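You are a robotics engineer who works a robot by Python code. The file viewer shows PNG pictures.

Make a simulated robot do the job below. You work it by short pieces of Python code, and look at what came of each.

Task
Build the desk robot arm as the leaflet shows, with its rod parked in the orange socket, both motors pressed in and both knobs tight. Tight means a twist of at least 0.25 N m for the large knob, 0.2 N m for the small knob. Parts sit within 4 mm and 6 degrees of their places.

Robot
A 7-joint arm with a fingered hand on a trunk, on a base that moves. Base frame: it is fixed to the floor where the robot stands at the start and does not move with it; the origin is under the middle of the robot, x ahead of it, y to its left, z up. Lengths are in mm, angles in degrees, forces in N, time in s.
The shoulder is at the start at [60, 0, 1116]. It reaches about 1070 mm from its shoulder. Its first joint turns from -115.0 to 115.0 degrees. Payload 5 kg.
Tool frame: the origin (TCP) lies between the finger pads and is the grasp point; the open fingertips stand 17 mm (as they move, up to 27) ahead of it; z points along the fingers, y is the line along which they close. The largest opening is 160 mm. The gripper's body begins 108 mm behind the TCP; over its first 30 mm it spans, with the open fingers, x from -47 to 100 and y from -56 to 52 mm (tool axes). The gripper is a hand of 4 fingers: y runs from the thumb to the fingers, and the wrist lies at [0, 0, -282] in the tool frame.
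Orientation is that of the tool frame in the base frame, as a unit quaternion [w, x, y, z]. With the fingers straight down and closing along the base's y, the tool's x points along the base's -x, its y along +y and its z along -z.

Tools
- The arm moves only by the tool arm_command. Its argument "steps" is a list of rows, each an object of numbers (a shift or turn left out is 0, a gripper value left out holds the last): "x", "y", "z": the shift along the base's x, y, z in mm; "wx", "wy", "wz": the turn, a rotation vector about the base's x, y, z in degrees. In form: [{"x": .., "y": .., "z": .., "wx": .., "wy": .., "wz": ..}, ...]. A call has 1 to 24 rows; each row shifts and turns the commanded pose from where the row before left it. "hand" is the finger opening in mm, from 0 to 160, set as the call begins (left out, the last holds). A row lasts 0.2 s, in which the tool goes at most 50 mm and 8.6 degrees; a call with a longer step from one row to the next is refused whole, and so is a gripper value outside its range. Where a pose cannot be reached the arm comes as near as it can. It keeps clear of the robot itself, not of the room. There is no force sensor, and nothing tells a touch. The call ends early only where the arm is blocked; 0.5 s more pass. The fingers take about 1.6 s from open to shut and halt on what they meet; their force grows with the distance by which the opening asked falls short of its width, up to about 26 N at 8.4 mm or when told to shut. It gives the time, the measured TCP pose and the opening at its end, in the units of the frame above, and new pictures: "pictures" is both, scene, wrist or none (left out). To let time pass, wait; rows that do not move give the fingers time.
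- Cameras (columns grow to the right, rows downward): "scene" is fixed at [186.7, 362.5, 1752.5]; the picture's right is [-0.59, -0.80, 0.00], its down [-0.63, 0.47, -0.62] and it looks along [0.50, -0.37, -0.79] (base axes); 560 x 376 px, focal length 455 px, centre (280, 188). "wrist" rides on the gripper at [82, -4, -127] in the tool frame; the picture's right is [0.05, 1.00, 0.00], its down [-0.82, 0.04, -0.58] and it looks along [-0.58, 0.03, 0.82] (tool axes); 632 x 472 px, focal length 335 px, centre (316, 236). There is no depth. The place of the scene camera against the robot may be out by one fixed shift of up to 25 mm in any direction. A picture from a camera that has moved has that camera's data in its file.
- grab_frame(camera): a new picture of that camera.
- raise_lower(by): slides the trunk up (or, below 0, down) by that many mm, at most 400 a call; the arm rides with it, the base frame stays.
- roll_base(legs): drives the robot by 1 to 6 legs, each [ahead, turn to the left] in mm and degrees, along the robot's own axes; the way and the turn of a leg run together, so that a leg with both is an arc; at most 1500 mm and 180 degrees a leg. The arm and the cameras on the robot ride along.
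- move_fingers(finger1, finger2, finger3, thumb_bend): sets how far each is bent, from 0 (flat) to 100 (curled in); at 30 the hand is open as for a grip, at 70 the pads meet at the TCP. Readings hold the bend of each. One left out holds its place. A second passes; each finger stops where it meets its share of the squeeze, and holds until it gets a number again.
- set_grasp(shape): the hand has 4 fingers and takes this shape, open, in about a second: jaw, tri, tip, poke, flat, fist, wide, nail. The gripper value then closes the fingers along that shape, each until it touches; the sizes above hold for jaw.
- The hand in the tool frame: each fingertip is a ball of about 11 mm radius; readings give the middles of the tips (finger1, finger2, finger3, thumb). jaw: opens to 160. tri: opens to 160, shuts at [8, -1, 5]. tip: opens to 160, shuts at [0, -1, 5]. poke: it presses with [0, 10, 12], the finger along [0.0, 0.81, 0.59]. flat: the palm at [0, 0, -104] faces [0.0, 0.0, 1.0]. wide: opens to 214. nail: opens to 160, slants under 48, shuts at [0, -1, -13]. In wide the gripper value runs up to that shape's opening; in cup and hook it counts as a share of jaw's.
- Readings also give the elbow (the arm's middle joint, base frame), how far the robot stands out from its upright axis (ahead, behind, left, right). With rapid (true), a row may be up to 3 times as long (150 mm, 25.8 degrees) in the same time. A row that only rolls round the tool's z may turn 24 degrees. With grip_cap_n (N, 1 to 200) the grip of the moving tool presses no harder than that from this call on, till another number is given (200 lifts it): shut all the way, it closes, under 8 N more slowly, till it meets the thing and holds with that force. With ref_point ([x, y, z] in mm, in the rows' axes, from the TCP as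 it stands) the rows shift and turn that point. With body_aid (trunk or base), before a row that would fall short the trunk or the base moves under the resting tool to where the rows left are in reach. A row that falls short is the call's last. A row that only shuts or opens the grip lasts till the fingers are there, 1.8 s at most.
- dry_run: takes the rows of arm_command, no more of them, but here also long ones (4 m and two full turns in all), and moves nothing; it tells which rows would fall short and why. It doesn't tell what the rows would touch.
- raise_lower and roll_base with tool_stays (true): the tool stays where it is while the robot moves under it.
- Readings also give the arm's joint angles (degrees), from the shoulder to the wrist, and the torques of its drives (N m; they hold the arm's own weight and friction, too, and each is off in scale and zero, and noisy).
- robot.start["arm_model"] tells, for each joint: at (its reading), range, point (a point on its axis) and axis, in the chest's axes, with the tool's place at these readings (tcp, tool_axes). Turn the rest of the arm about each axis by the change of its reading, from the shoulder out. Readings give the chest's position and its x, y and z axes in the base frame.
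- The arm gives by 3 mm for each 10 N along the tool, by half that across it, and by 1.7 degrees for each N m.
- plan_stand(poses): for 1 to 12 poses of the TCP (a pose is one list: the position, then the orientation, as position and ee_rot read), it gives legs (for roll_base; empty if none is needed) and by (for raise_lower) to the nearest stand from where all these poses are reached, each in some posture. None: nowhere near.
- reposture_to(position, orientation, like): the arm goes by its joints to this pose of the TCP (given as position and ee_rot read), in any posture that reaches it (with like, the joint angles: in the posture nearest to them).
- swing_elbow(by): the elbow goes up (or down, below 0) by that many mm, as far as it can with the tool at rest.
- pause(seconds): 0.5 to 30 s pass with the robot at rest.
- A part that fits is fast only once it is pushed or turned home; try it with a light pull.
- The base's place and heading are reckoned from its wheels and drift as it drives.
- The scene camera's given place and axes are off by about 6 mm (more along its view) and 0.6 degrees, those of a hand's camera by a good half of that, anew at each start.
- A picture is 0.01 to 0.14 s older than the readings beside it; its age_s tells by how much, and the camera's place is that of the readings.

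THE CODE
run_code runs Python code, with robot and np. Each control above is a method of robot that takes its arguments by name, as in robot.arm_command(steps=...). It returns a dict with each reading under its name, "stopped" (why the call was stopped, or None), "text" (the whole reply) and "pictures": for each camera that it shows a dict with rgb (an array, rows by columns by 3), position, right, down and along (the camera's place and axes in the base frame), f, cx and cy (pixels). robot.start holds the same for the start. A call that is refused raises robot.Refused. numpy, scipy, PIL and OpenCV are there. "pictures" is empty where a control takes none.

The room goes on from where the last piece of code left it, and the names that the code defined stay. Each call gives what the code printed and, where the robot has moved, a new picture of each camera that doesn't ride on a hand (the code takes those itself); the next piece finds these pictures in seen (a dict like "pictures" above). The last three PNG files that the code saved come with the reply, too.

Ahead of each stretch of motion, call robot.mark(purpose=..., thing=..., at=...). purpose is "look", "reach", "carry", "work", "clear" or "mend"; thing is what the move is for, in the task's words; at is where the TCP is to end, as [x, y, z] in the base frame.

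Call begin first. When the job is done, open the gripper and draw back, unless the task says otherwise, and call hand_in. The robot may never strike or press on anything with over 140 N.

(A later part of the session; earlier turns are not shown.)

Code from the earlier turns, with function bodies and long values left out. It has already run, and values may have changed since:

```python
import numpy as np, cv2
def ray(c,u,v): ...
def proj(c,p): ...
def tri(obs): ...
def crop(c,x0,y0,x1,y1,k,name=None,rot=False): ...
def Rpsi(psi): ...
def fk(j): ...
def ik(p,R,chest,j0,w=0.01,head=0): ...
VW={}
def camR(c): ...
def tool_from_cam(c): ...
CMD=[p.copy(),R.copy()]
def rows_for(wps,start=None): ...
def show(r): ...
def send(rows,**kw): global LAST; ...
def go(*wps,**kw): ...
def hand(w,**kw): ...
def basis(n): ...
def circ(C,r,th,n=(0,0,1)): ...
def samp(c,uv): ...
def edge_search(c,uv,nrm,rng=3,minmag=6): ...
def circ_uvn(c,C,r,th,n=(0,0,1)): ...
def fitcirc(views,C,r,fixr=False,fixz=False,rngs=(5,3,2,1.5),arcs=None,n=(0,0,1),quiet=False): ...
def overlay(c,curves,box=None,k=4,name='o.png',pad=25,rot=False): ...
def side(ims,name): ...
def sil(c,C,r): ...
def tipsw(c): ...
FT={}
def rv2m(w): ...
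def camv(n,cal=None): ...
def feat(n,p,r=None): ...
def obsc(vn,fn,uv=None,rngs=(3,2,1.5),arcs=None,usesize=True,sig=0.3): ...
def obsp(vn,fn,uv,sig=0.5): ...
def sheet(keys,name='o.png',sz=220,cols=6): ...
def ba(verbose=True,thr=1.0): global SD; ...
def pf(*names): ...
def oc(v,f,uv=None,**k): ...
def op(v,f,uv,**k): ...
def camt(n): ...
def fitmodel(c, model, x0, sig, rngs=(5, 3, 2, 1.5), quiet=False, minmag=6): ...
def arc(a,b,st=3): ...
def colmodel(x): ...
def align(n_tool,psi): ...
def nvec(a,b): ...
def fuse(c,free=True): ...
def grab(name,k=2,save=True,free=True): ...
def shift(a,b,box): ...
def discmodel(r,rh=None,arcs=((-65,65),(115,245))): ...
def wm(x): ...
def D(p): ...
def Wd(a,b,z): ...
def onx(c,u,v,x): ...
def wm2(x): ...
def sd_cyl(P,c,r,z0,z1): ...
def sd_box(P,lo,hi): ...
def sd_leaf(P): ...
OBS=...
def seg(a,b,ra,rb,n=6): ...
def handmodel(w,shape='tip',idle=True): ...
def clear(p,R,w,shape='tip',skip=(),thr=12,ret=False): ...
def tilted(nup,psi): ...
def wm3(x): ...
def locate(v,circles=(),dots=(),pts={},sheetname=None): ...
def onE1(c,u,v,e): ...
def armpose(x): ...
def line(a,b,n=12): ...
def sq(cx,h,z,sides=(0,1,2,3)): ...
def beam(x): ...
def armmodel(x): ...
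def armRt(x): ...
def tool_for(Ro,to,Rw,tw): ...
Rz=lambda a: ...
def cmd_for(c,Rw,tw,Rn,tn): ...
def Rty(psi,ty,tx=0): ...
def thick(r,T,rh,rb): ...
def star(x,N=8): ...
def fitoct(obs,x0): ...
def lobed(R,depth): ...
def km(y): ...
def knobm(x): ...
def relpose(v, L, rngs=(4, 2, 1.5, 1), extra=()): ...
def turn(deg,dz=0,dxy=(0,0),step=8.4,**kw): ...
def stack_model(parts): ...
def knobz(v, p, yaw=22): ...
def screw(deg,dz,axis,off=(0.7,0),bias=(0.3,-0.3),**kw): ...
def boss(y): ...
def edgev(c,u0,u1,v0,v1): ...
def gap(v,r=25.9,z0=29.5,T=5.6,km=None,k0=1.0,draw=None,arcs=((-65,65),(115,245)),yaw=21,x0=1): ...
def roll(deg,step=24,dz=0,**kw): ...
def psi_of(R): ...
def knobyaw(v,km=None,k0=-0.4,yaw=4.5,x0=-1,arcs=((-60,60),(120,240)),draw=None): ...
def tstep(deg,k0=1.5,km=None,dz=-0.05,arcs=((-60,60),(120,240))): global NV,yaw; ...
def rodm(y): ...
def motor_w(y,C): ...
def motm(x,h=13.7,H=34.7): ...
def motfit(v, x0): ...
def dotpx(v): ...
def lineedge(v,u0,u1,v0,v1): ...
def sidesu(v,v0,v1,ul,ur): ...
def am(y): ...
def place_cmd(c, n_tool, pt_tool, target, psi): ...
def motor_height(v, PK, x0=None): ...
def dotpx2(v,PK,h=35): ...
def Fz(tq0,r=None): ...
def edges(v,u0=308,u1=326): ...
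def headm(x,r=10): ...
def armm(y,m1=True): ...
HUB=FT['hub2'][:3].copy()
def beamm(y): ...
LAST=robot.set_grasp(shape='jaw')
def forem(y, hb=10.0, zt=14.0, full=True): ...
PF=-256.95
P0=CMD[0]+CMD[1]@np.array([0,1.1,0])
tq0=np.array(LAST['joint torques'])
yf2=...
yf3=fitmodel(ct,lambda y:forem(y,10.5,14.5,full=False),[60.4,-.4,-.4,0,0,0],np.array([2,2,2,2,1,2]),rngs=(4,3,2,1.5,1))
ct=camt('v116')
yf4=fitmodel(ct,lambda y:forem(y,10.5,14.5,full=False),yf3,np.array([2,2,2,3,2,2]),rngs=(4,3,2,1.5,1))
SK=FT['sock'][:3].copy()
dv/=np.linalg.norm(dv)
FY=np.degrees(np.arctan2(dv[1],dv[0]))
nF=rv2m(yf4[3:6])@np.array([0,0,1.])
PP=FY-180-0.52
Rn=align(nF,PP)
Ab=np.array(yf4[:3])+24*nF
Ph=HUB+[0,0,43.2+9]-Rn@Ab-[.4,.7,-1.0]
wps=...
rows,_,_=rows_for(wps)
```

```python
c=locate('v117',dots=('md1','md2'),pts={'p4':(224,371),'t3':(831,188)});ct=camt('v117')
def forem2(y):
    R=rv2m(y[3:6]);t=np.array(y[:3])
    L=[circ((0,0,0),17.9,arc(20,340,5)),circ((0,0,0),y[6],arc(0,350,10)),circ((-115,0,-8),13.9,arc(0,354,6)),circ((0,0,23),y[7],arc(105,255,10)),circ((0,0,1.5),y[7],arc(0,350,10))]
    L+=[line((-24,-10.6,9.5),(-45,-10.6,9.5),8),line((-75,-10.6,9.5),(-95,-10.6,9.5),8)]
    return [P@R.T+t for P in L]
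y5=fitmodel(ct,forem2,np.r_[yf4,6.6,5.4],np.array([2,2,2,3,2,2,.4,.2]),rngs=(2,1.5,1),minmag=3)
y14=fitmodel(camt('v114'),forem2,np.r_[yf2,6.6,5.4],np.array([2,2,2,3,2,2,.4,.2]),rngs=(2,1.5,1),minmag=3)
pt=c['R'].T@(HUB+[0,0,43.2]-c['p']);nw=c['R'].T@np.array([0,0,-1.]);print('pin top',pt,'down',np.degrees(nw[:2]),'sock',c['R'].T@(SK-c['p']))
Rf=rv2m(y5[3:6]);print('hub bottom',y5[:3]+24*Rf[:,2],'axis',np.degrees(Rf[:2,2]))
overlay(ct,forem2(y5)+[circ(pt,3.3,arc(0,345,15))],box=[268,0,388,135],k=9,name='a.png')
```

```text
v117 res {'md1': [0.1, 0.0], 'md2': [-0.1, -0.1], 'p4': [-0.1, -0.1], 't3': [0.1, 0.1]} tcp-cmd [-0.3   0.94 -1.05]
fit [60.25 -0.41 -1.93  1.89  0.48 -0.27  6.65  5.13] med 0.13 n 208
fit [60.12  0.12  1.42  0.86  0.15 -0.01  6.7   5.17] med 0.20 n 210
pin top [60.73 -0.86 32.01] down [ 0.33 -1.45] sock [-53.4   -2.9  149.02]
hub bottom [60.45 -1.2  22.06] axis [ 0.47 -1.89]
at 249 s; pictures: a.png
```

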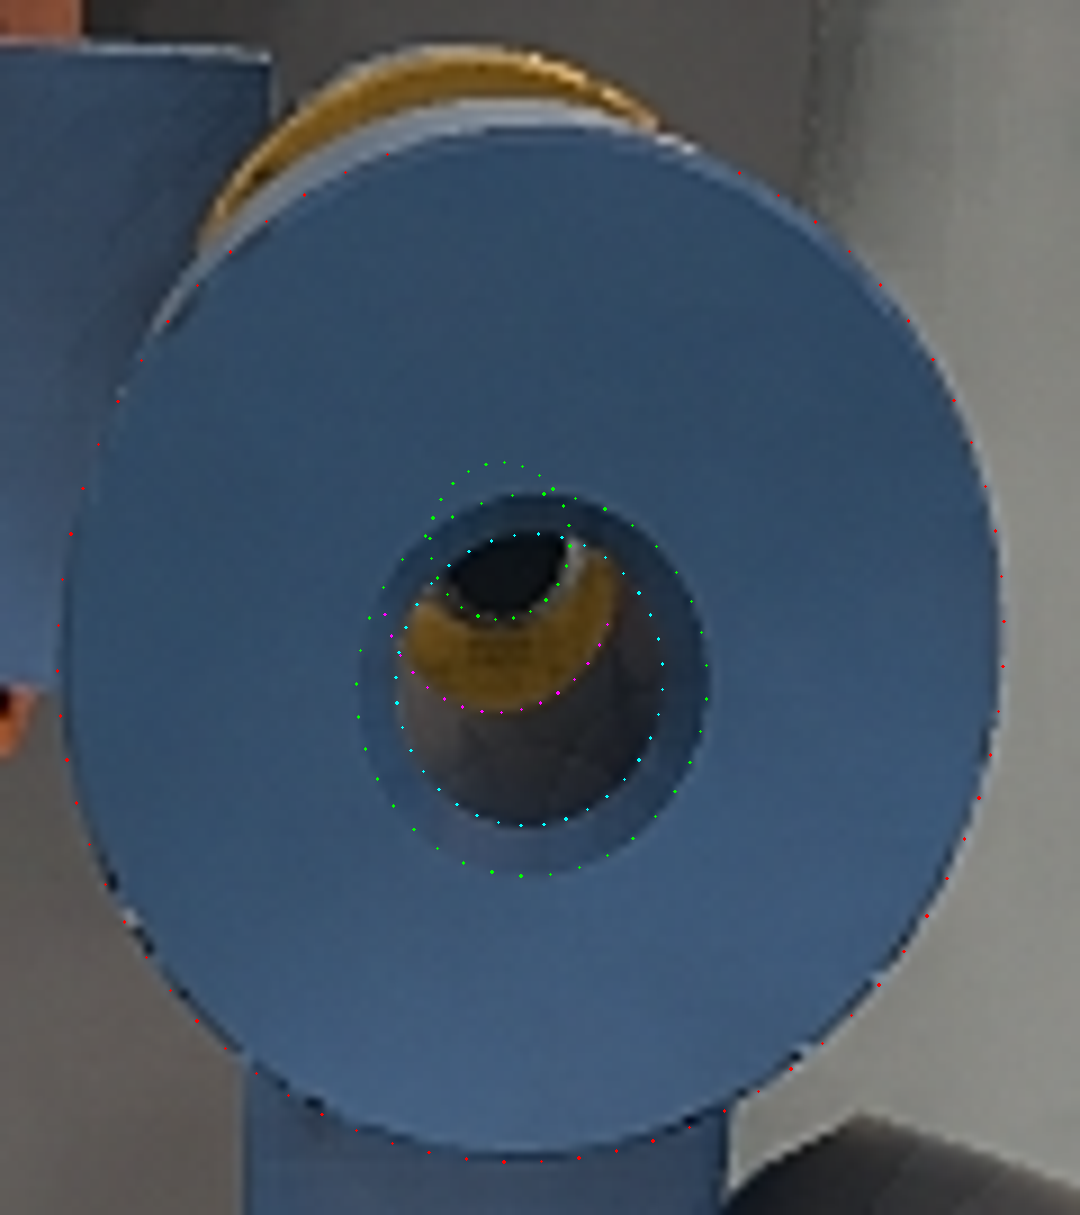

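```python
P0=CMD[0]+CMD[1]@np.array([0.15,0.4,0]);P0[2]=CMD[0][2];Z0=P0[2]
tq0=np.array(LAST['joint torques'])
go((P0+[0,0,-7],None,7),(P0+[0,0,-30],None,3.3));print('F',Fz(tq0))
c=grab('v118',free=False,save=False);ct=camt('v118')
y6=fitmodel(ct,lambda y:[P for i,P in enumerate(forem2(y)) if i not in (3,4)],y5,np.array([2,2,2,3,2,2,.1,.1]),rngs=(3,2,1.5,1),minmag=3)
overlay(ct,forem2(y6),box=[160,0,440,360],k=3,name='a.png')
```

```text
t 251.3 pos [562.2, 140.7, 953.4] psi -164.9 zaxis [ 0.18 -1.36] open 17.2 stopped None
  j [-38.5, 9.8, -18.1, 126.8, -11.1, 51.5, 80.2] tq [0.14, -14.5, -0.88, -8.71, 0.04, -0.32, -0.09]
  tips [[29.5, 17.3, 5.8], [0.2, 16.8, 6.8], [-29.8, 16.8, 5.3], [-0.3, -18.8, 2.4]] bend [67.0, 67.0, 67.0, 66.0]
F 0.23940893715075792
view v118 cam-cmd [ 1.39  1.96 -0.12] rd-cmd [ 0.1   1.29 -0.04] rot [ 0.16 -0.03  0.04] cmd [562.1  139.41 953.44]
fit [60.22  0.24 -2.12  5.06  0.52 -0.14  6.66  5.13] med 0.15 n 155
at 251 s; pictures: scene, a.png
```

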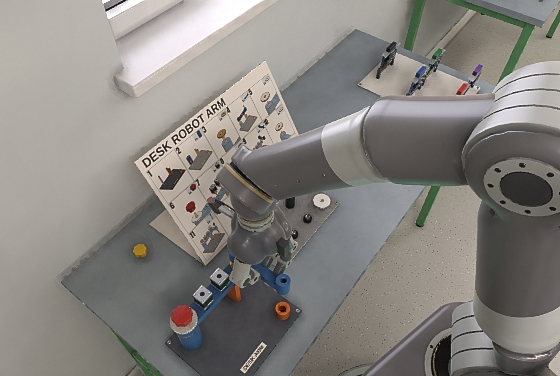

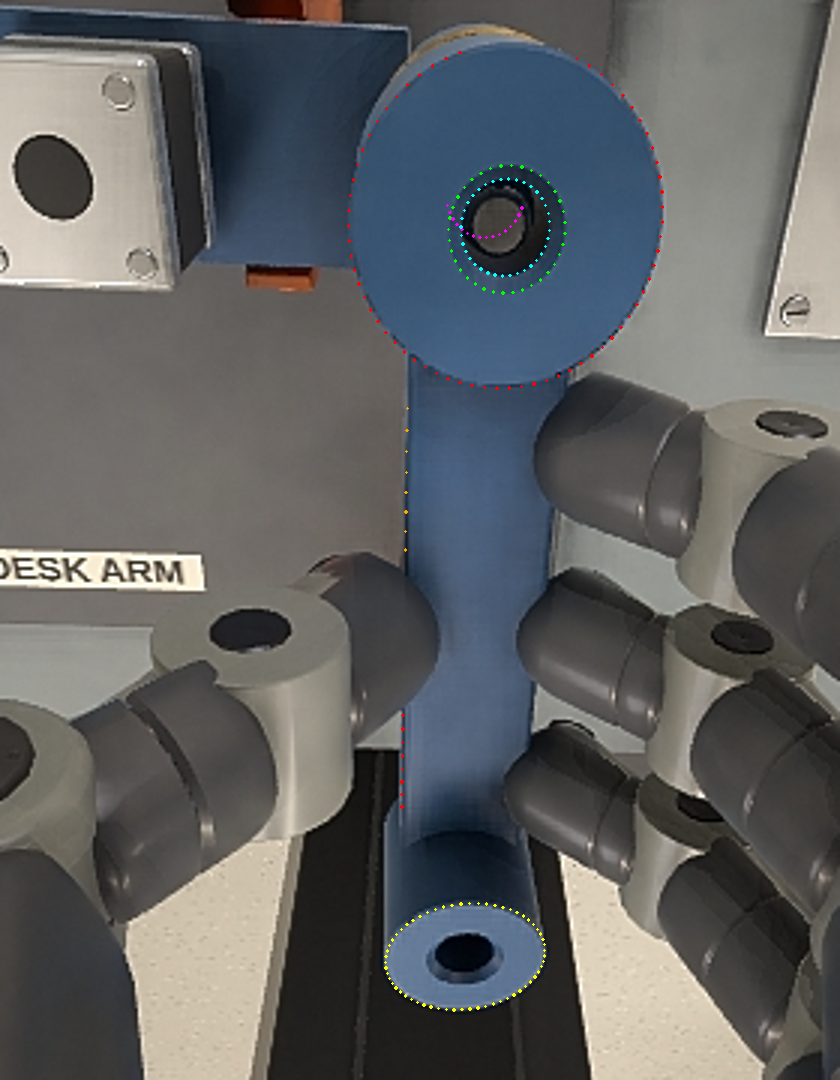

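```python
go((P0+[0,0,-41],None,2.8));print('F',Fz(tq0))
c=grab('v119',free=False,save=False);ct=camt('v119')
F3=lambda y:[P for i,P in enumerate(forem2(y)) if i not in (3,4)]
y7=fitmodel(ct,F3,y6,np.array([2,2,2,3,2,2,.1,.1]),rngs=(3,2,1.5,1),minmag=3)
overlay(ct,F3(y7),box=[160,0,440,360],k=3,name='a.png')
```

```text
t 252.4 pos [561.9, 141.7, 941.0] psi -164.9 zaxis [ 0.18 -1.36] open 17.1 stopped None
  j [-38.3, 11.0, -17.9, 127.4, -9.9, 49.4, 80.4] tq [0.08, -14.73, -0.75, -8.0, 0.03, -0.35, 0.02]
  tips [[30.1, 15.8, 5.5], [0.2, 16.8, 6.8], [-29.8, 16.8, 5.3], [-0.3, -18.8, 2.4]] bend [67.0, 67.0, 67.0, 66.0]
F 0.7539554773989408
view v119 cam-cmd [ 0.58  1.58 -0.02] rd-cmd [-0.2   2.29 -1.44] rot [ 0.11  0.03 -0.13] cmd [562.1  139.41 942.44]
fit [60.09 -0.23 -2.56  4.01  0.94 -0.34  6.64  5.13] med 0.13 n 166
at 252 s; pictures: scene, a.png
```

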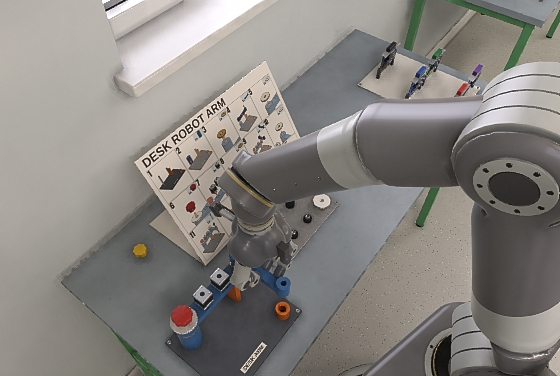

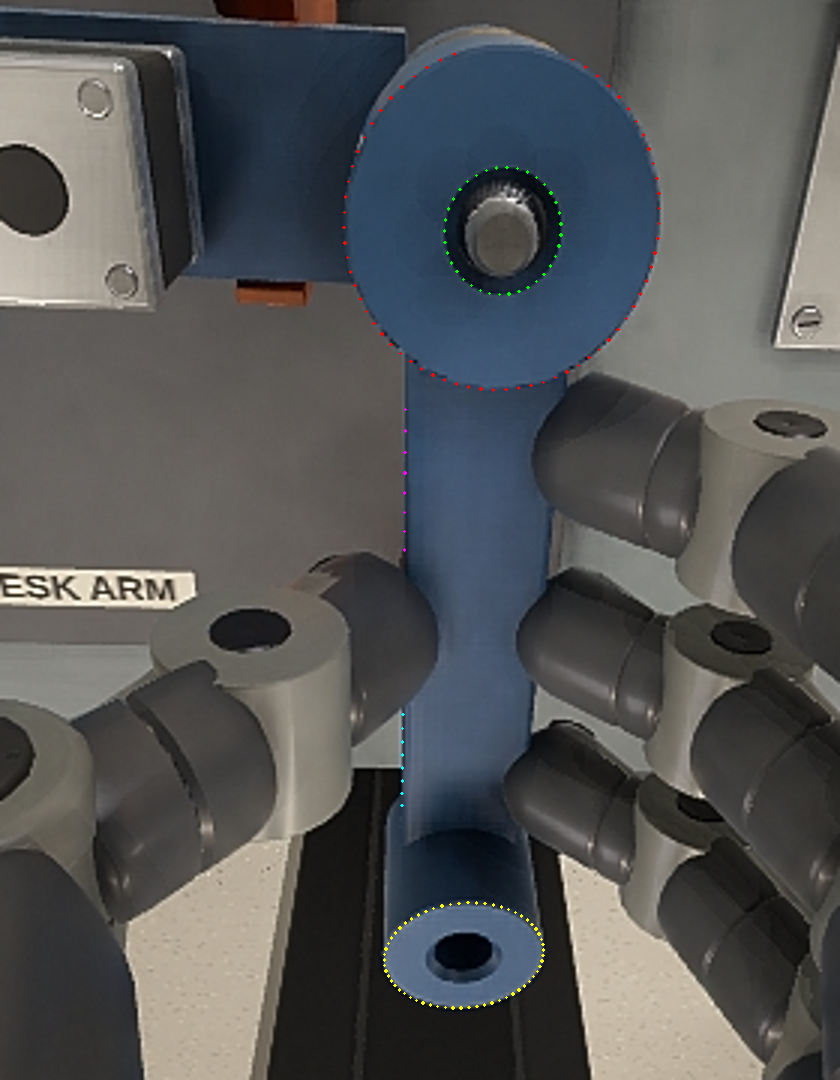

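```python
go((P0+[0,0,-51],None,2.5));print('F',Fz(tq0))
c=grab('v120',free=False,save=False);ct=camt('v120')
y8=fitmodel(ct,F3,y7,np.array([2,2,2,3,2,2,.1,.1]),rngs=(3,2,1.5,1),minmag=3)
c=locate('v120',dots=('md2',),circles=(),pts={});print('A top',c['p']+c['R']@y8[:3],'HUB',HUB)
Rf=c['R']@rv2m(y8[3:6]);print('B top',c['p']+c['R']@y8[:3]+Rf@[-115,0,-8],'sock',SK,'axis',np.degrees(Rf[:2,2]))
overlay(ct,F3(y8),box=[160,0,440,360],k=3,name='a.png')
```

```text
t 253.4 pos [562.2, 139.0, 932.7] psi -164.9 zaxis [ 0.17 -1.25] open 17.2 stopped None
  j [-38.1, 11.9, -17.7, 127.8, -9.1, 47.8, 80.4] tq [0.55, -12.59, -0.88, -6.89, -0.01, -0.65, -0.01]
  tips [[30.1, 15.8, 5.5], [0.2, 16.8, 6.8], [-29.8, 16.8, 5.3], [-0.3, -18.8, 2.4]] bend [67.0, 67.0, 67.0, 66.0]
F 5.67207448311519
view v120 cam-cmd [0.11 0.85 1.53] rd-cmd [ 0.1  -0.41  0.26] rot [ 0.06 -0.17  0.04] cmd [562.1  139.41 932.44]
fit [59.89 -0.44 -3.64  3.5   1.62 -0.45  6.65  5.13] med 0.14 n 163
v120 res {'md2': [-0.0, 0.0]} tcp-cmd [-0.08  0.95  1.18]
A top [619.7  156.49 937.13] HUB [619.98 156.57 906.82]
B top [508.83 125.3  942.1 ] sock [509.41 125.69 833.65] axis [0.87 2.48]
at 253 s; pictures: scene, a.png
```

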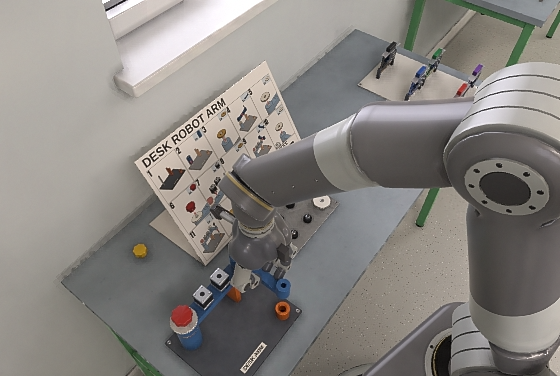

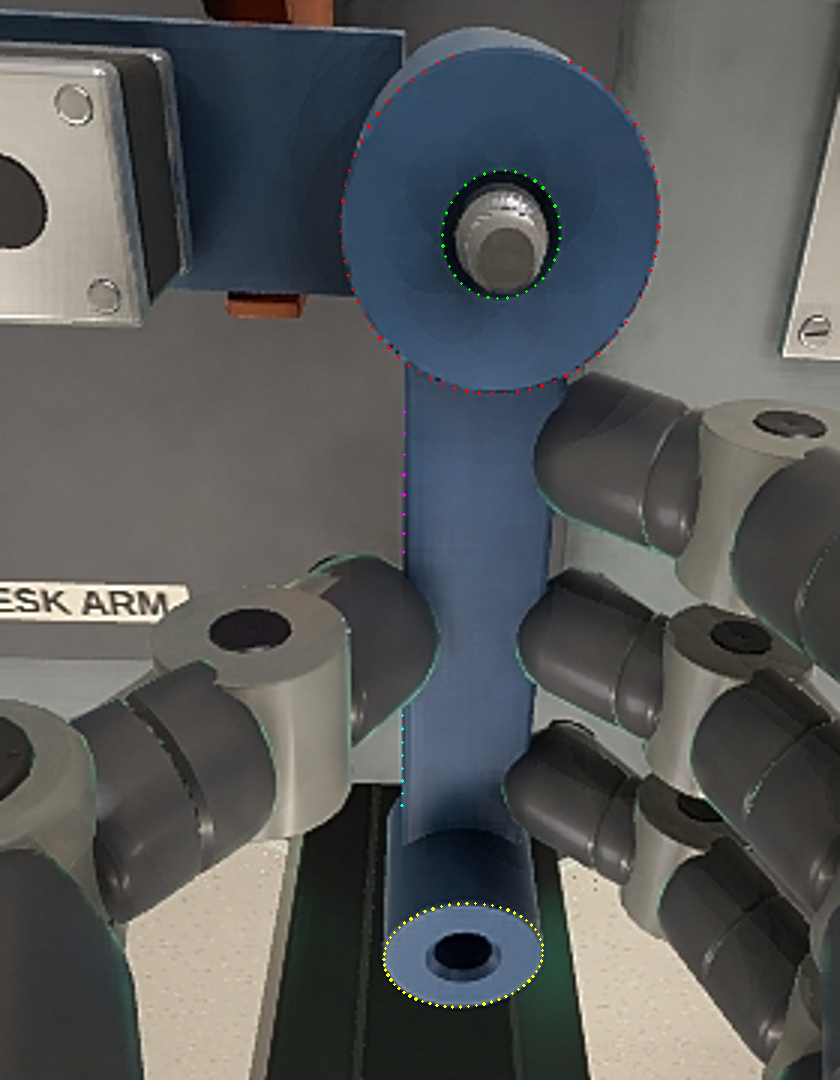

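```python
nF=rv2m([y8[3]-0.5,y8[4]+0.2,0])@np.array([0,0,1.]);Rn=align(nF,PP)
hc=y8[:3]+12*nF;Hc=CMD[0]+CMD[1]@hc
Pn=Hc-Rn@hc;print(Pn-CMD[0])
go((Pn+[0,0,0.5],Rn,1),(Pn+[0,0,-2.5],None,1.5));print('F',Fz(tq0))
c=grab('v121',free=False,save=False);ct=camt('v121')
y9=fitmodel(ct,F3,y8,np.array([2,2,2,3,2,2,.1,.1]),rngs=(3,2,1.5,1),minmag=3)
c=locate('v121',dots=('md2',),circles=(),pts={});print('A top',c['p']+c['R']@y9[:3],'HUB',HUB)
Rf=c['R']@rv2m(y9[3:6]);print('B top',c['p']+c['R']@y9[:3]+Rf@[-115,0,-8],'sock',SK,'axis',np.degrees(Rf[:2,2]))
side([crop(VW[v],260,0,400,140,6) for v in ('v120','v121')],'a.png')
```

```text
[0.18 0.33 1.64]
t 254.6 pos [562.2, 139.4, 932.3] psi -165.1 zaxis [-0.42 -2.94] open 17.2 stopped None
  j [-39.0, 12.8, -17.9, 126.7, -11.1, 49.6, 82.1] tq [0.22, -12.49, -0.85, -6.5, 0.06, -0.59, -0.07]
  tips [[30.1, 15.8, 5.5], [0.2, 16.8, 6.8], [-29.8, 16.8, 5.3], [-0.3, -18.8, 2.4]] bend [67.0, 67.0, 67.0, 66.0]
F 6.449514306600782
view v121 cam-cmd [-0.29  1.13  1.56] rd-cmd [-0.07 -0.34  0.72] rot [ 0.38 -0.57 -0.1 ] cmd [562.27 139.74 931.58]
fit [59.65 -0.16 -5.44  4.69  2.83 -0.51  6.64  5.13] med 0.16 n 156
v121 res {'md2': [-0.0, -0.0]} tcp-cmd [-0.17  1.13  1.36]
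A top [619.71 156.69 937.15] HUB [619.98 156.57 906.82]
B top [508.78 125.67 941.8 ] sock [509.41 125.69 833.65] axis [1.09 2.31]
at 255 s; pictures: scene, a.png
```

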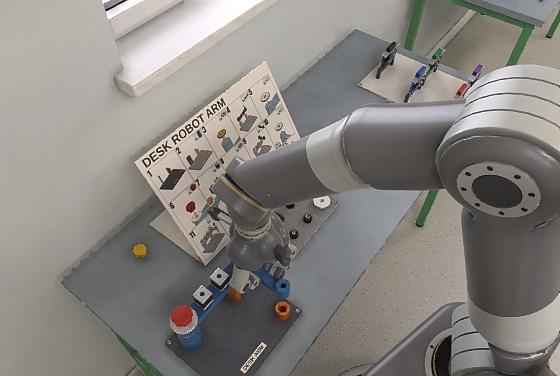

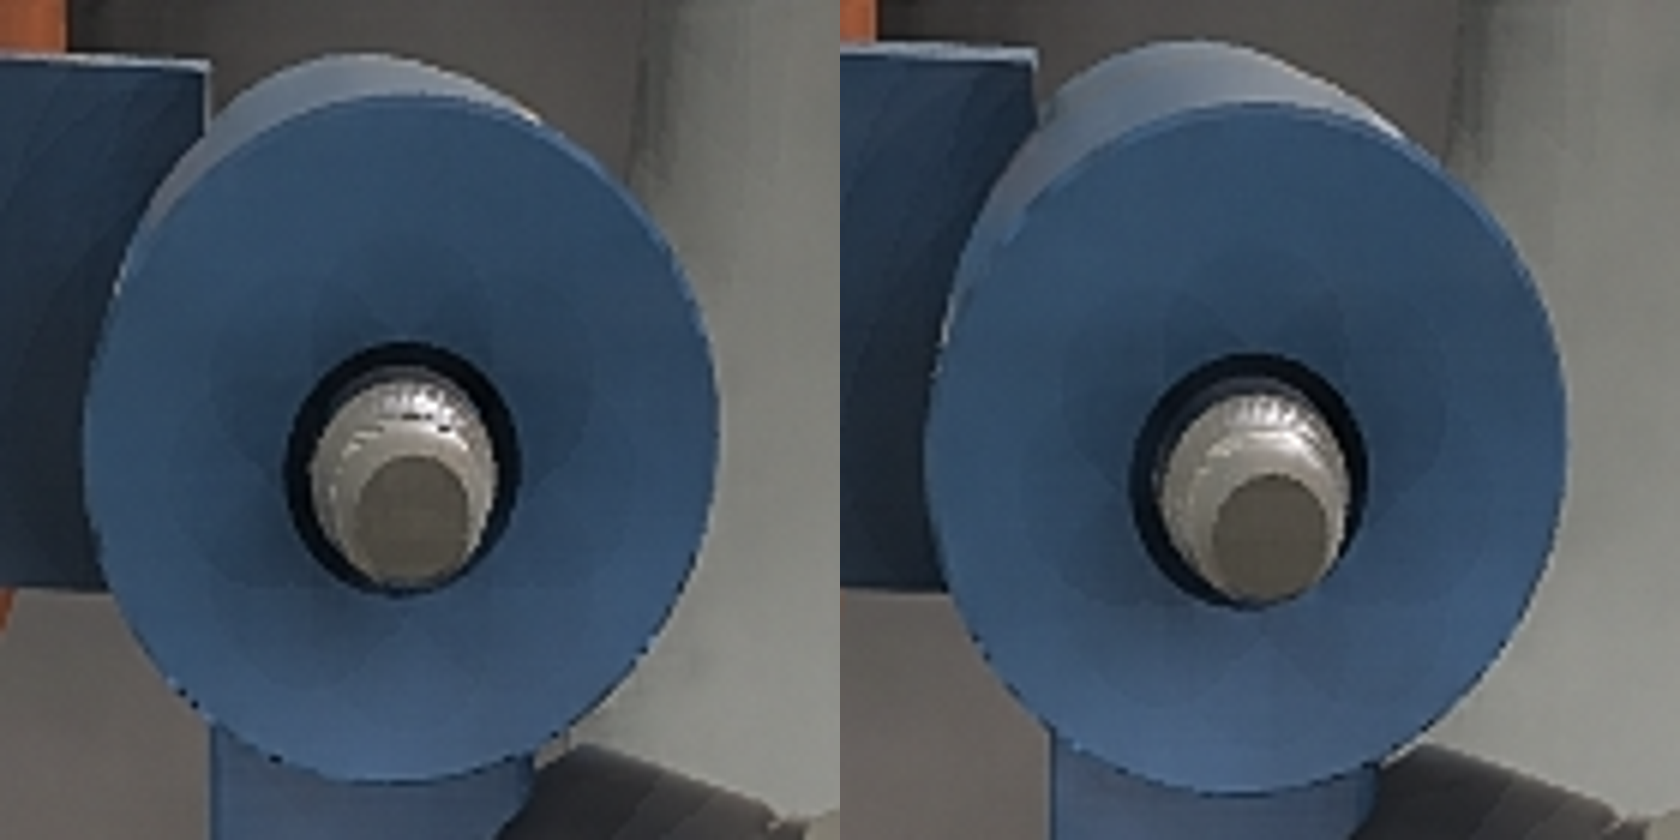

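```python
robot.mark(purpose='clear',thing='forearm',at=[562,140,975])
hand(44,grip_cap_n=200)
c=grab('v122',free=False,save=False);ct=camt('v122')
y10=fitmodel(ct,F3,y9,np.array([2,2,3,3,2,2,.1,.1]),rngs=(5,3,2,1.5,1),minmag=3)
go((CMD[0]+[0,0,42],-164.5,21))
c=grab('v123',free=False)
for v,y0 in (('v122',y10),('v123',None)):
    c=locate(v,dots=('md2',)+(('md1',) if v=='v123' else ()),circles=(),pts={})
    if y0 is None:
        y0=np.r_[c['R'].T@(HUB+[0,0,29]-c['p']),0,0,0,6.65,5.13]
    y=fitmodel(camt(v),F3,y0,np.array([2,2,3,3,2,2,.1,.1]),rngs=(5,3,2,1.5,1),minmag=3)
    Rf=c['R']@rv2m(y[3:6]);print('A top',c['p']+c['R']@y[:3],'B top',c['p']+c['R']@y[:3]+Rf@[-115,0,-8],'axis',np.degrees(Rf[:2,2]))
side([crop(VW['v122'],260,0,400,140,6),overlay(camt('v123'),F3(y),box=[260,0,400,300],k=3,name=None)],'a.png')
```

```text
t 255.8 pos [562.0, 141.0, 930.4] psi -165.1 zaxis [-0.63 -3.09] open 44.1 stopped None
  j [-38.9, 13.3, -17.8, 126.7, -10.8, 49.3, 81.9] tq [0.33, -15.69, -1.47, -8.47, -0.14, -0.27, -0.03]
  tips [[30.1, 31.7, 6.5], [-0.2, 32.4, 5.7], [-30.4, 31.9, 6.0], [0.0, -34.7, 4.1]] bend [59.0, 60.0, 60.0, 59.0]
view v122 cam-cmd [ 0.78  0.26 -0.85] rd-cmd [-0.27  1.26 -1.18] rot [ 0.31 -0.39 -0.16] cmd [562.27 139.74 931.58]
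fit [59.4  -0.03 -9.17  2.51  5.1  -0.12  6.64  5.13] med 0.20 n 134
t 256.7 pos [563.6, 141.2, 973.5] psi -164.6 zaxis [-0.11 -0.02] open 43.8 stopped None
  j [-37.6, 7.5, -18.0, 125.9, -11.2, 54.8, 77.5] tq [0.48, -13.8, -0.91, -9.5, -0.11, -0.14, -0.1]
  tips [[30.1, 31.7, 6.5], [-0.4, 33.5, 7.3], [-30.1, 33.2, 7.2], [0.0, -34.7, 4.1]] bend [59.0, 59.0, 59.0, 59.0]
view v123 cam-cmd [ 0.2   2.27 -0.03] rd-cmd [ 1.33  1.46 -0.08] rot [ 0.11  0.22 -0.16] cmd [562.27 139.74 973.58]
v122 res {'md2': [-0.0, 0.0]} tcp-cmd [ 0.05  0.88 -0.92]
fit [59.4  -0.04 -9.2   2.66  5.13 -0.15  6.64  5.13] med 0.20 n 134
A top [619.79 156.43 938.41] B top [508.54 126.24 938.88] axis [3.65 0.84]
v123 res {'md2': [0.1, 0.0], 'md1': [-0.1, -0.0]} tcp-cmd [0.61 0.91 0.  ]
fit [59.27 -0.16 35.58  1.75  1.23 -0.01  5.03  5.13] med 0.20 n 154
A top [619.89 156.48 937.84] B top [508.92 125.82 943.68] axis [0.55 2.05]
at 257 s; pictures: scene, w_v123.png, a.png
```

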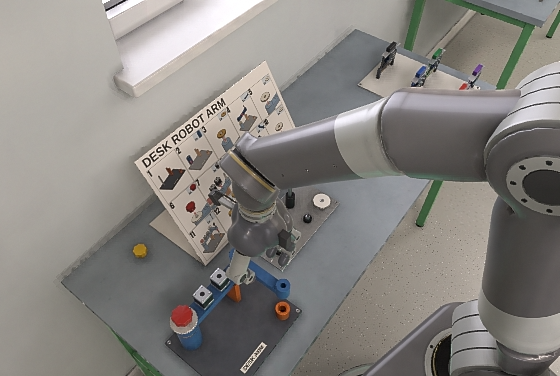

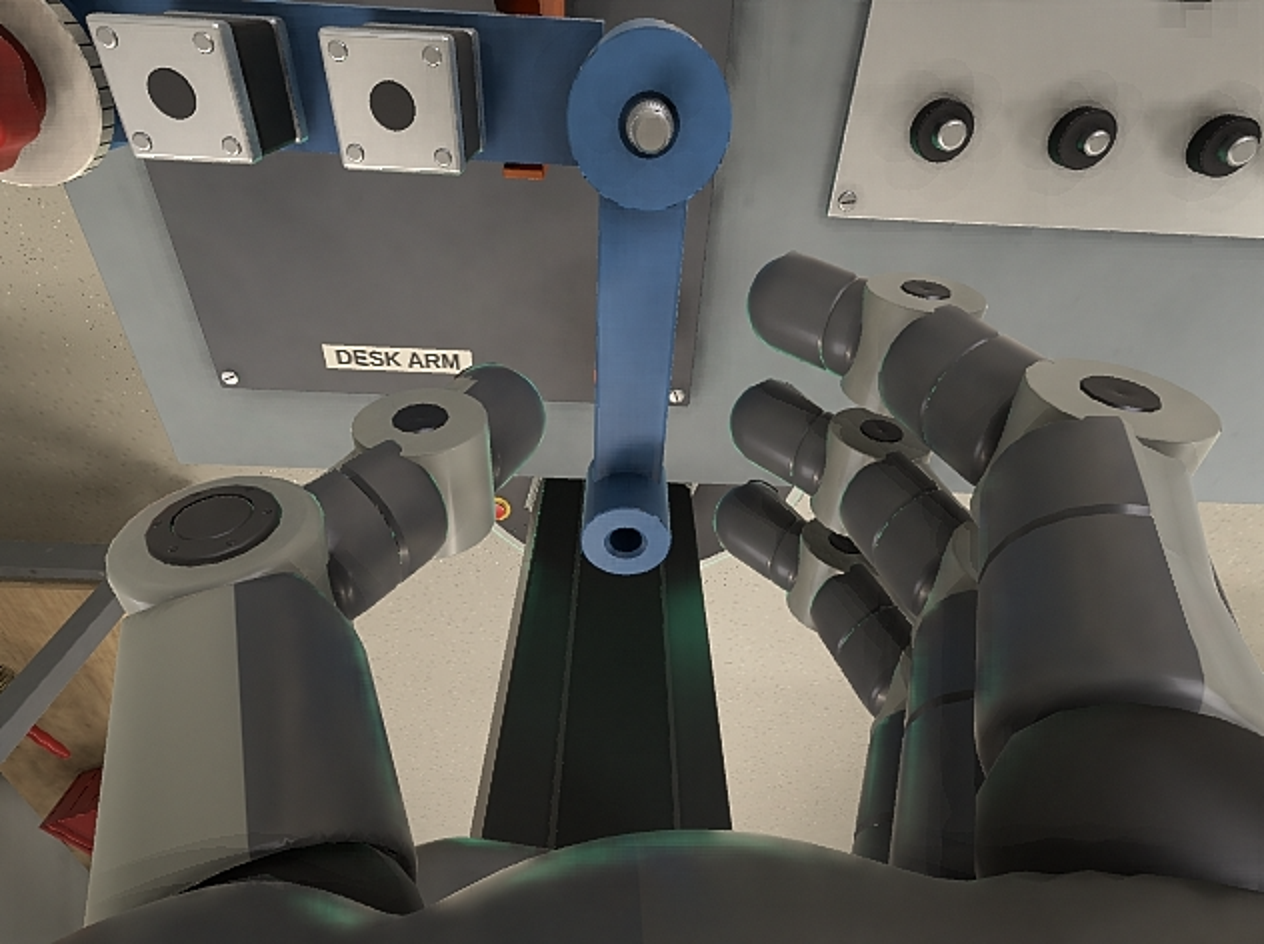

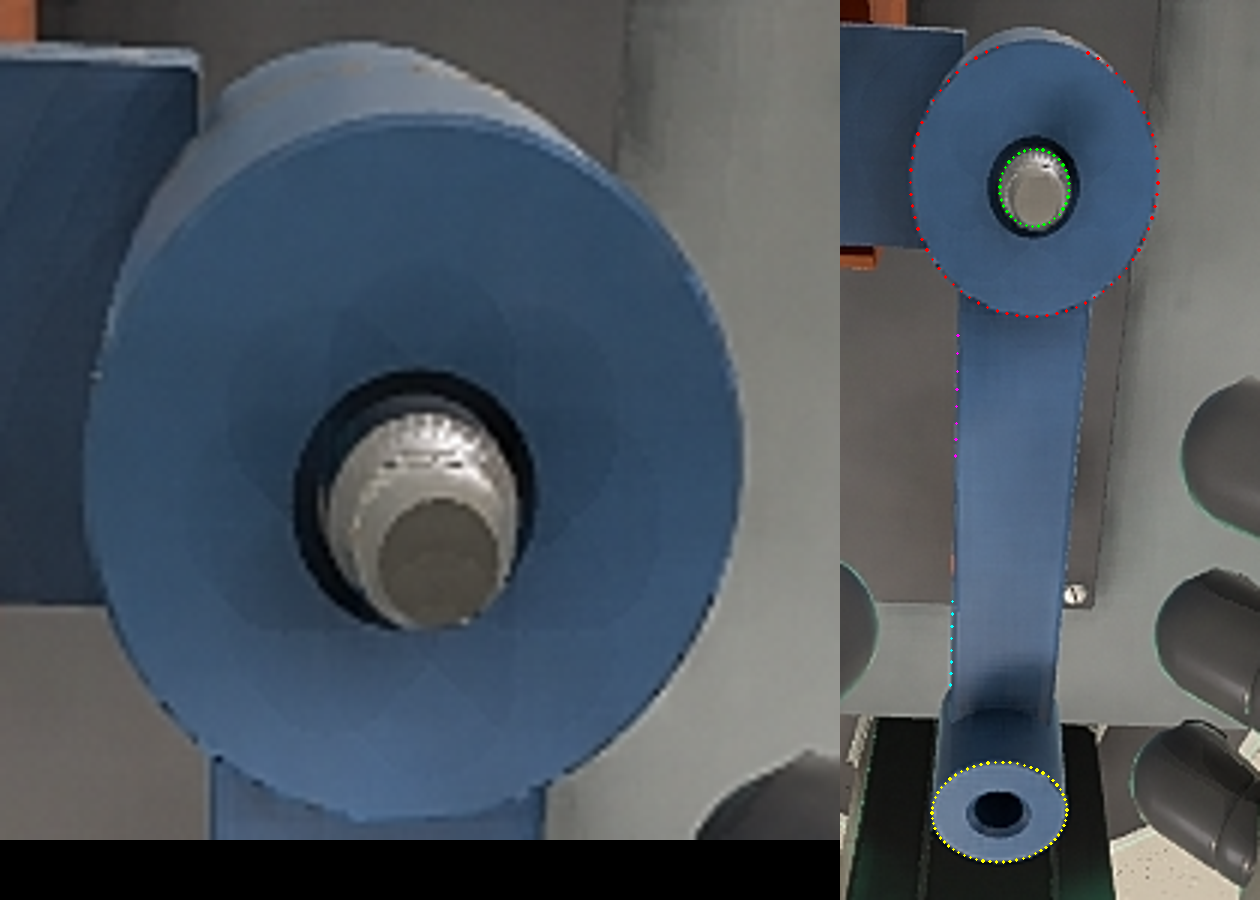

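```python
OBS['fore']=lambda P:np.min([sd_box(P,(524,-26,910),(640,-4,928)),sd_cyl(P,(639.4,-15),18,910,937),sd_cyl(P,(524.4,-15),14,910,945)],0)
wS=FT['wS'][:3].copy()
for psi in range(-315,-20,15):
    a=clear(wS+[0,0,1.5],Rpsi(psi),52,'nail',skip=('wS','pegs','desk','tray'),thr=20,ret=True)
    b=clear(HUB+[0,0,35.5],Rpsi(psi),56,'nail',skip=('arm',),thr=20,ret=True)
    print(psi,a[:3],'|',[q for q in b if not(q[1] in('f2','th') and q[2]=='fore')][:3])
```

```text
-315 [] | [(7.8, 'f2', 'mots'), (17.2, 'f3', 'mots')]
-300 [] | [(14.5, 'f2', 'mots')]
-285 [(19.7, 'palm', 'rod')] | [(11.8, 'f1', 'fore')]
-270 [(10.1, 'palm', 'rod')] | [(-4.7, 'f1', 'fore')]
-255 [(5.5, 'palm', 'rod')] | [(5.3, 'f1', 'fore'), (7.4, 'f3', 'fore')]
-240 [(7.9, 'palm', 'rod'), (9.0, 'th', 'rodH'), (11.6, 'th', 'rod')] | [(-4.7, 'f3', 'fore')]
-225 [(-7.4, 'th', 'rod'), (-5.0, 'th', 'rodH'), (16.3, 'palm', 'rod')] | [(9.6, 'f3', 'fore')]
-210 [(-13.8, 'th', 'rod'), (-8.0, 'th', 'rodH'), (16.1, 'palm', 'rod')] | [(13.7, 'th', 'mots')]
-195 [(3.6, 'th', 'rod'), (3.6, 'th', 'rodH'), (11.7, 'palm', 'rod')] | [(7.3, 'th', 'mots')]
-180 [(5.9, 'palm', 'rod'), (19.6, 'th', 'rodH')] | [(5.3, 'th', 'mots')]
-165 [(6.9, 'palm', 'rod'), (13.7, 'cam', 'rod')] | [(5.1, 'th', 'mots')]
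-150 [(-5.3, 'cam', 'rod'), (14.2, 'palm', 'rod')] | [(5.3, 'th', 'mots')]
-135 [(-14.6, 'cam', 'rod')] | [(7.4, 'th', 'mots')]
-120 [(-13.9, 'cam', 'rod'), (9.2, 'f1', 'leaf')] | [(14.0, 'th', 'mots')]
-105 [(-6.4, 'cam', 'rod'), (-2.5, 'f1', 'leaf'), (19.7, 'palm', 'rod')] | []
-90 [(-7.0, 'f1', 'leaf'), (6.9, 'f3', 'leaf'), (10.1, 'palm', 'rod')] | []
-75 [(-4.2, 'f1', 'leaf'), (-3.7, 'f3', 'leaf'), (4.4, 'f1', 'rod')] | []
-60 [(-13.5, 'f1', 'rod'), (-7.1, 'f3', 'leaf'), (5.7, 'f1', 'rodH')] | []
-45 [(-4.0, 'f1', 'rod'), (-3.1, 'f2', 'rod'), (-3.0, 'f3', 'leaf')] | []
-30 [(-9.3, 'f2', 'rod'), (-4.2, 'f2', 'rodH'), (4.8, 'f3', 'rod')] | [(14.3, 'f2', 'mots')]
at 257 s; pictures: none, as the robot has not moved
```

```python
robot.mark(purpose='reach',thing='small white disc',at=[float(wS[0]),float(wS[1]),817])
wps=[(Wd(584,-30,990),-172,30),(Wd(615,-120,985),-215,45),(Wd(628,-195,972),-258,45)]
rows,_,_=rows_for(wps);print(len(rows))
go(*wps)
c=grab('v124',free=False)
c=camv('v124');uv=proj(c,HUB+[0,0,10]);print(uv)
crop(c,int(uv[0]-60),int(uv[1]-50),int(uv[0]+60),int(uv[1]+50),10,'a.png',rot=True)
```

```text
13
t 259.7 pos [656.6, -19.5, 971.4] psi 102.0 zaxis [0.16 0.02] open 43.8 stopped None
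  j [-28.8, 19.0, -35.9, 114.3, -1.6, 59.5, 137.2] tq [0.15, -16.74, -3.28, -8.83, -0.15, -0.27, -0.09]
  tips [[30.1, 31.7, 6.5], [-0.4, 33.5, 7.3], [-30.1, 33.2, 7.2], [0.0, -34.7, 4.1]] bend [59.0, 59.0, 59.0, 59.0]
view v124 cam-cmd [-1.33  1.6   0.31] rd-cmd [-0.67  0.58 -0.6 ] rot [ 0.23 -0.03 -0.03] cmd [657.27 -20.08 972.  ]
[305.84 356.77]
at 260 s; pictures: scene, w_v124.png, a.png
```

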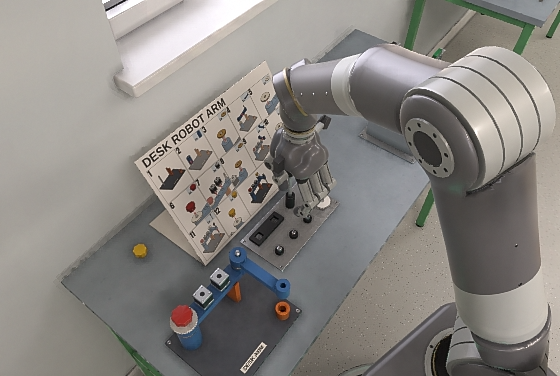

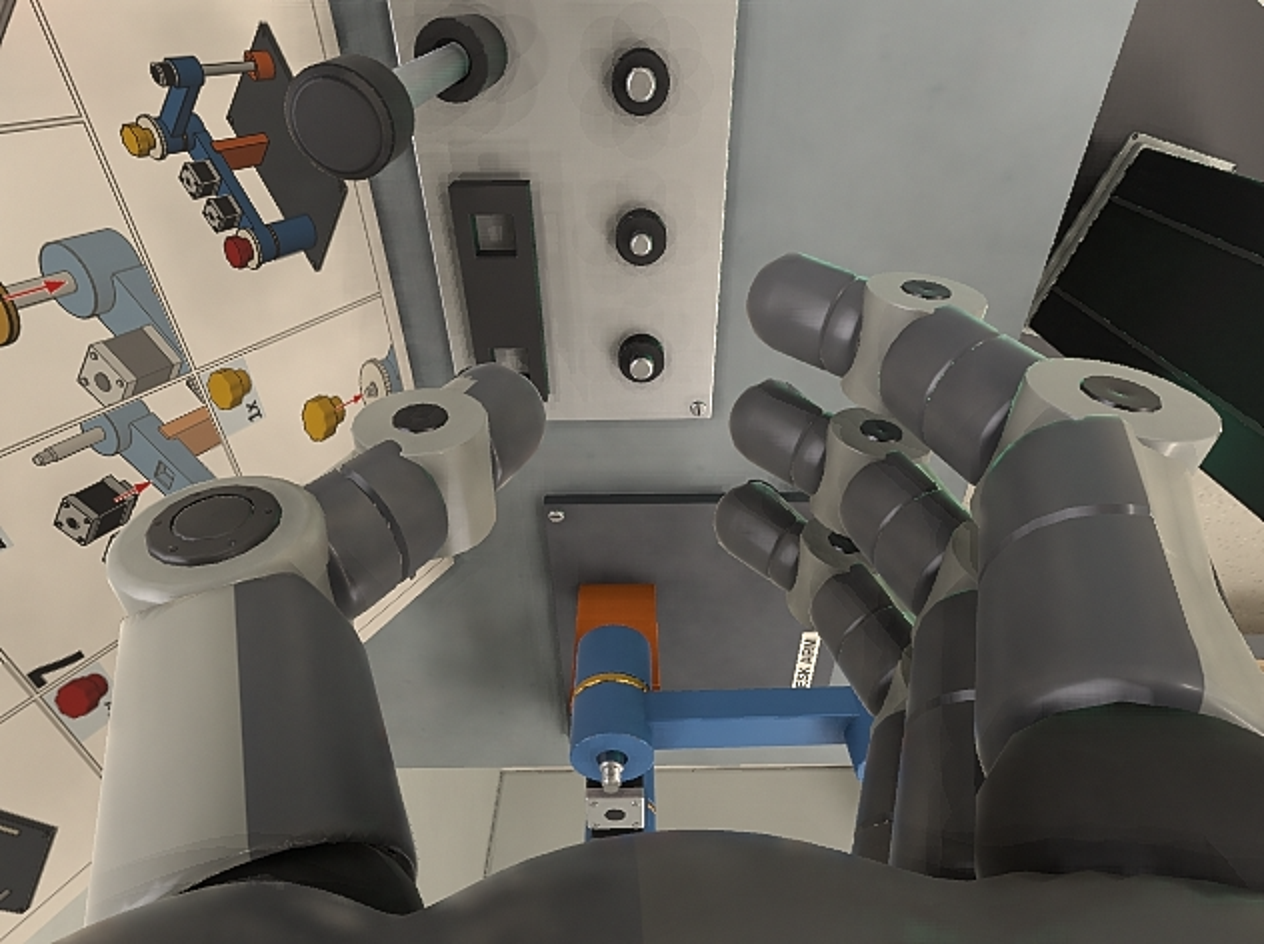

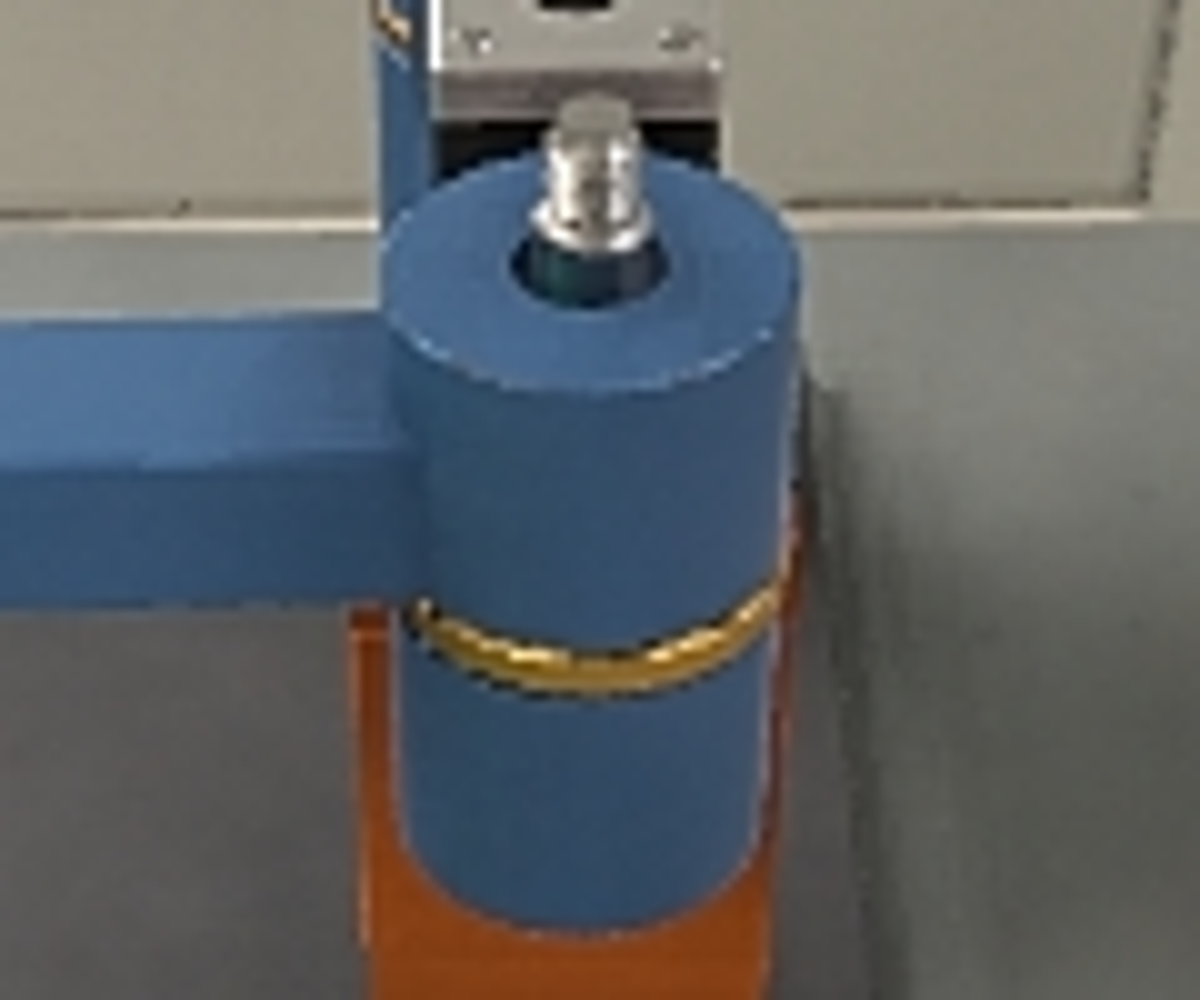

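```python
c=locate('v124',dots=('md2',),pts={'t3':(698,409),'p3':(556,516)})
H0=HUB*[1,1,0];a0=-74.5
L=[circ(H0+[0,0,z],18,arc(a0-80,a0+80,6)) for z in (879,906.8,910.8,934.8)]+[circ(H0+[0,0,950],3.3,arc(0,330,30)),circ(H0+[0,0,941],5,arc(a0-90,a0+90,20))]
overlay(c,L,box=[275,305,337,405],k=11,name='a.png',rot=True)
# rod head: ring r_o at z, top face r_i at z+dz
def headm(y):
    C=np.array(y[:3]);return [circ(C,y[3],arc(0,354,6))]
cs=[camv(v) for v in ('v96','v98','v97','v124')]
for v,uv in (('v96',(327,122.7)),('v98',(333,155.5)),('v97',(343,224)),('v124',(165,60))):
    print(v,ray(camv(v),*uv))
Pt=tri([(camv(v),uv) for v,uv in (('v96',(327,122.7)),('v98',(333,155.5)),('v97',(343,224)),('v124',(165,60)))]) if False else None
```

```text
v124 res {'md2': [-0.1, -0.1], 't3': [0.1, -0.2], 'p3': [0.0, 0.3]} tcp-cmd [-0.7   0.93 -0.53]
v96 (array([ 739.99,  -81.25, 1011.28]), array([-0.12,  0.26, -0.96]))
v98 (array([740.41, -79.97, 991.83]), array([-0.17,  0.33, -0.93]))
v97 (array([740.99, -80.27, 973.07]), array([-0.25,  0.49, -0.83]))
v124 (array([ 679.12,  -98.02, 1098.15]), array([ 0.32,  0.21, -0.92]))
at 260 s; pictures: a.png
```

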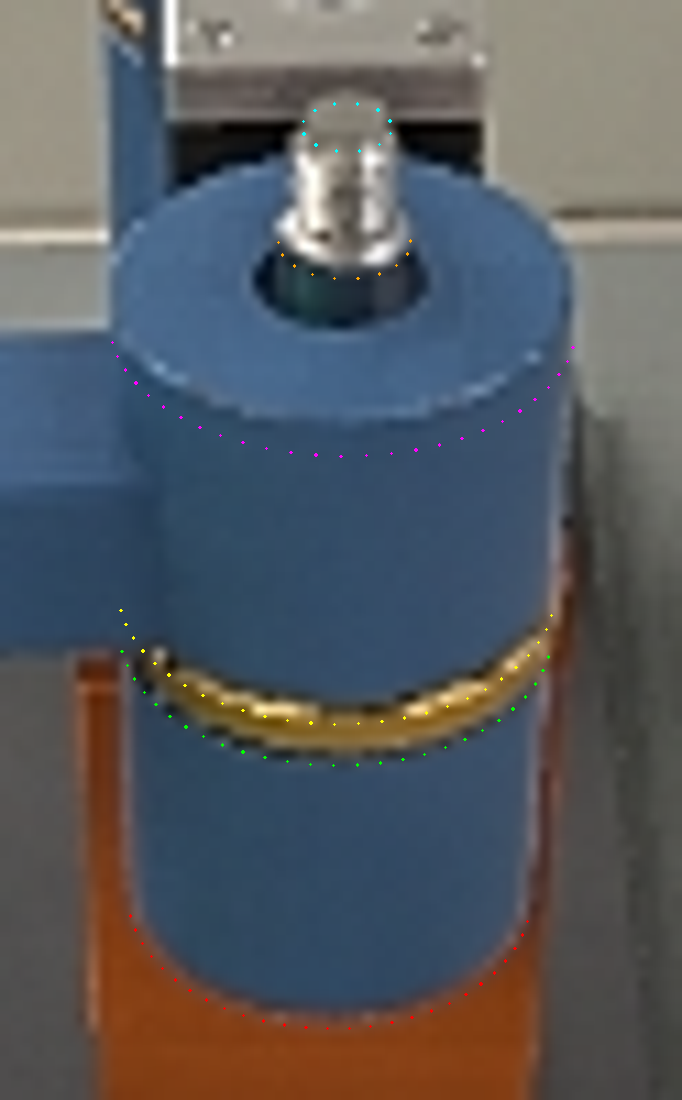

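```python
Pt,e=tri([(camv(v),)+uv for v,uv in (('v96',(327.3,123)),('v98',(333,155.5)),('v97',(343,224)),('v124',(165,60)))]);print(Pt,e,D(Pt))
PW=-287
wps=[(Wd(624,-290,965),-280,45),(wS+[0,0,110],PW,40),(wS+[0,0,36],PW,40)]
rows,_,_=rows_for(wps);print(len(rows),robot.dry_run(steps=rows)['text'][:200])
p0,ps0=CMD[0],-258
for (p1,ps1,_) in wps:
    for t in (0,.33,.66,1): 
        o=clear(p0+(np.array(p1)-p0)*t,Rpsi(ps0+(ps1-ps0)*t),60,'nail',skip=('wS',),thr=15,ret=True)
        if o: print(t,p1,o[:3])
    p0,ps0=np.array(p1),ps1
print(clear(CMD[0],CMD[1],160,'nail',thr=30,ret=True))
```

```text
[732.13 -63.28 945.41] [array([-4. , -1.2]), array([-0.5, -0.3]), array([2. , 7.2]), array([ 1.5, -1.2])] [ 688.6  -256.64  945.41]
7 every row is in reach
fingertips at the last pose, as now bent (base frame): [[645.0, -152.0, 845.0], [653.0, -123.0, 844.0], [662.0, -95.0, 844.0], [717.0, -143.0, 847.0]]
0.33 [ 678.8 -112.7  965. ] [(10.7, 'th', 'rod')]
0.66 [ 678.8 -112.7  965. ] [(7.5, 'th', 'rod')]
[]
at 260 s; pictures: scene
```

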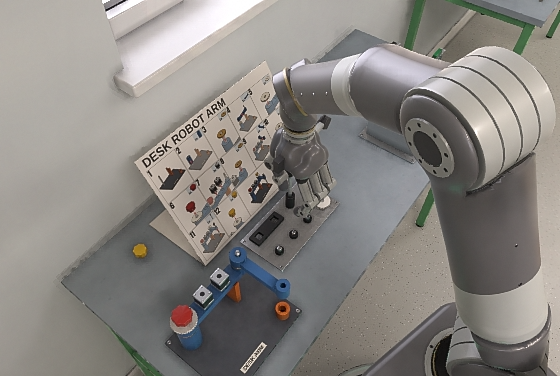

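```python
LAST=robot.set_grasp(shape='nail')
go((Wd(622,-235,984),-270,40),(Wd(622,-305,975),-284,40),(wS+[0,0,100],PW,40),(wS+[0,0,34],PW,35),hand=52)
c=grab('v125')
c=locate('v125',circles=('wS',),sheetname='a.png');wS=FT['wS'][:3].copy();print(c['p']-wS,c['R'].T@(wS-c['p']))
```

```text
t 262.7 pos [684.6, -132.6, 848.8] psi 73.3 zaxis [ 0.11 -0.34] open 56.1 stopped None
  j [-15.4, 39.2, -37.5, 109.6, 21.0, 49.7, 142.0] tq [-0.08, -22.06, -5.96, -6.97, -0.04, -0.25, -0.07]
  tips [[30.1, 124.2, -14.8], [-0.1, 35.4, -9.3], [-30.3, 123.4, -14.1], [0.1, -38.3, -5.5]] bend [2.0, 61.0, 2.0, 44.0]
view v125 cam-cmd [-1.03  1.06 -2.24] rd-cmd [ 0.02  0.82 -0.92] rot [-0.23  0.    0.29] cmd [ 684.58 -133.42  849.72]
v125 res {'wS': [-0.1, 0.0]} tcp-cmd [ 0.05  0.51 -0.83]
[ 0.14  0.51 33.16] [ 0.46  0.03 33.16]
at 263 s; pictures: scene, w_v125.png, a.png
```

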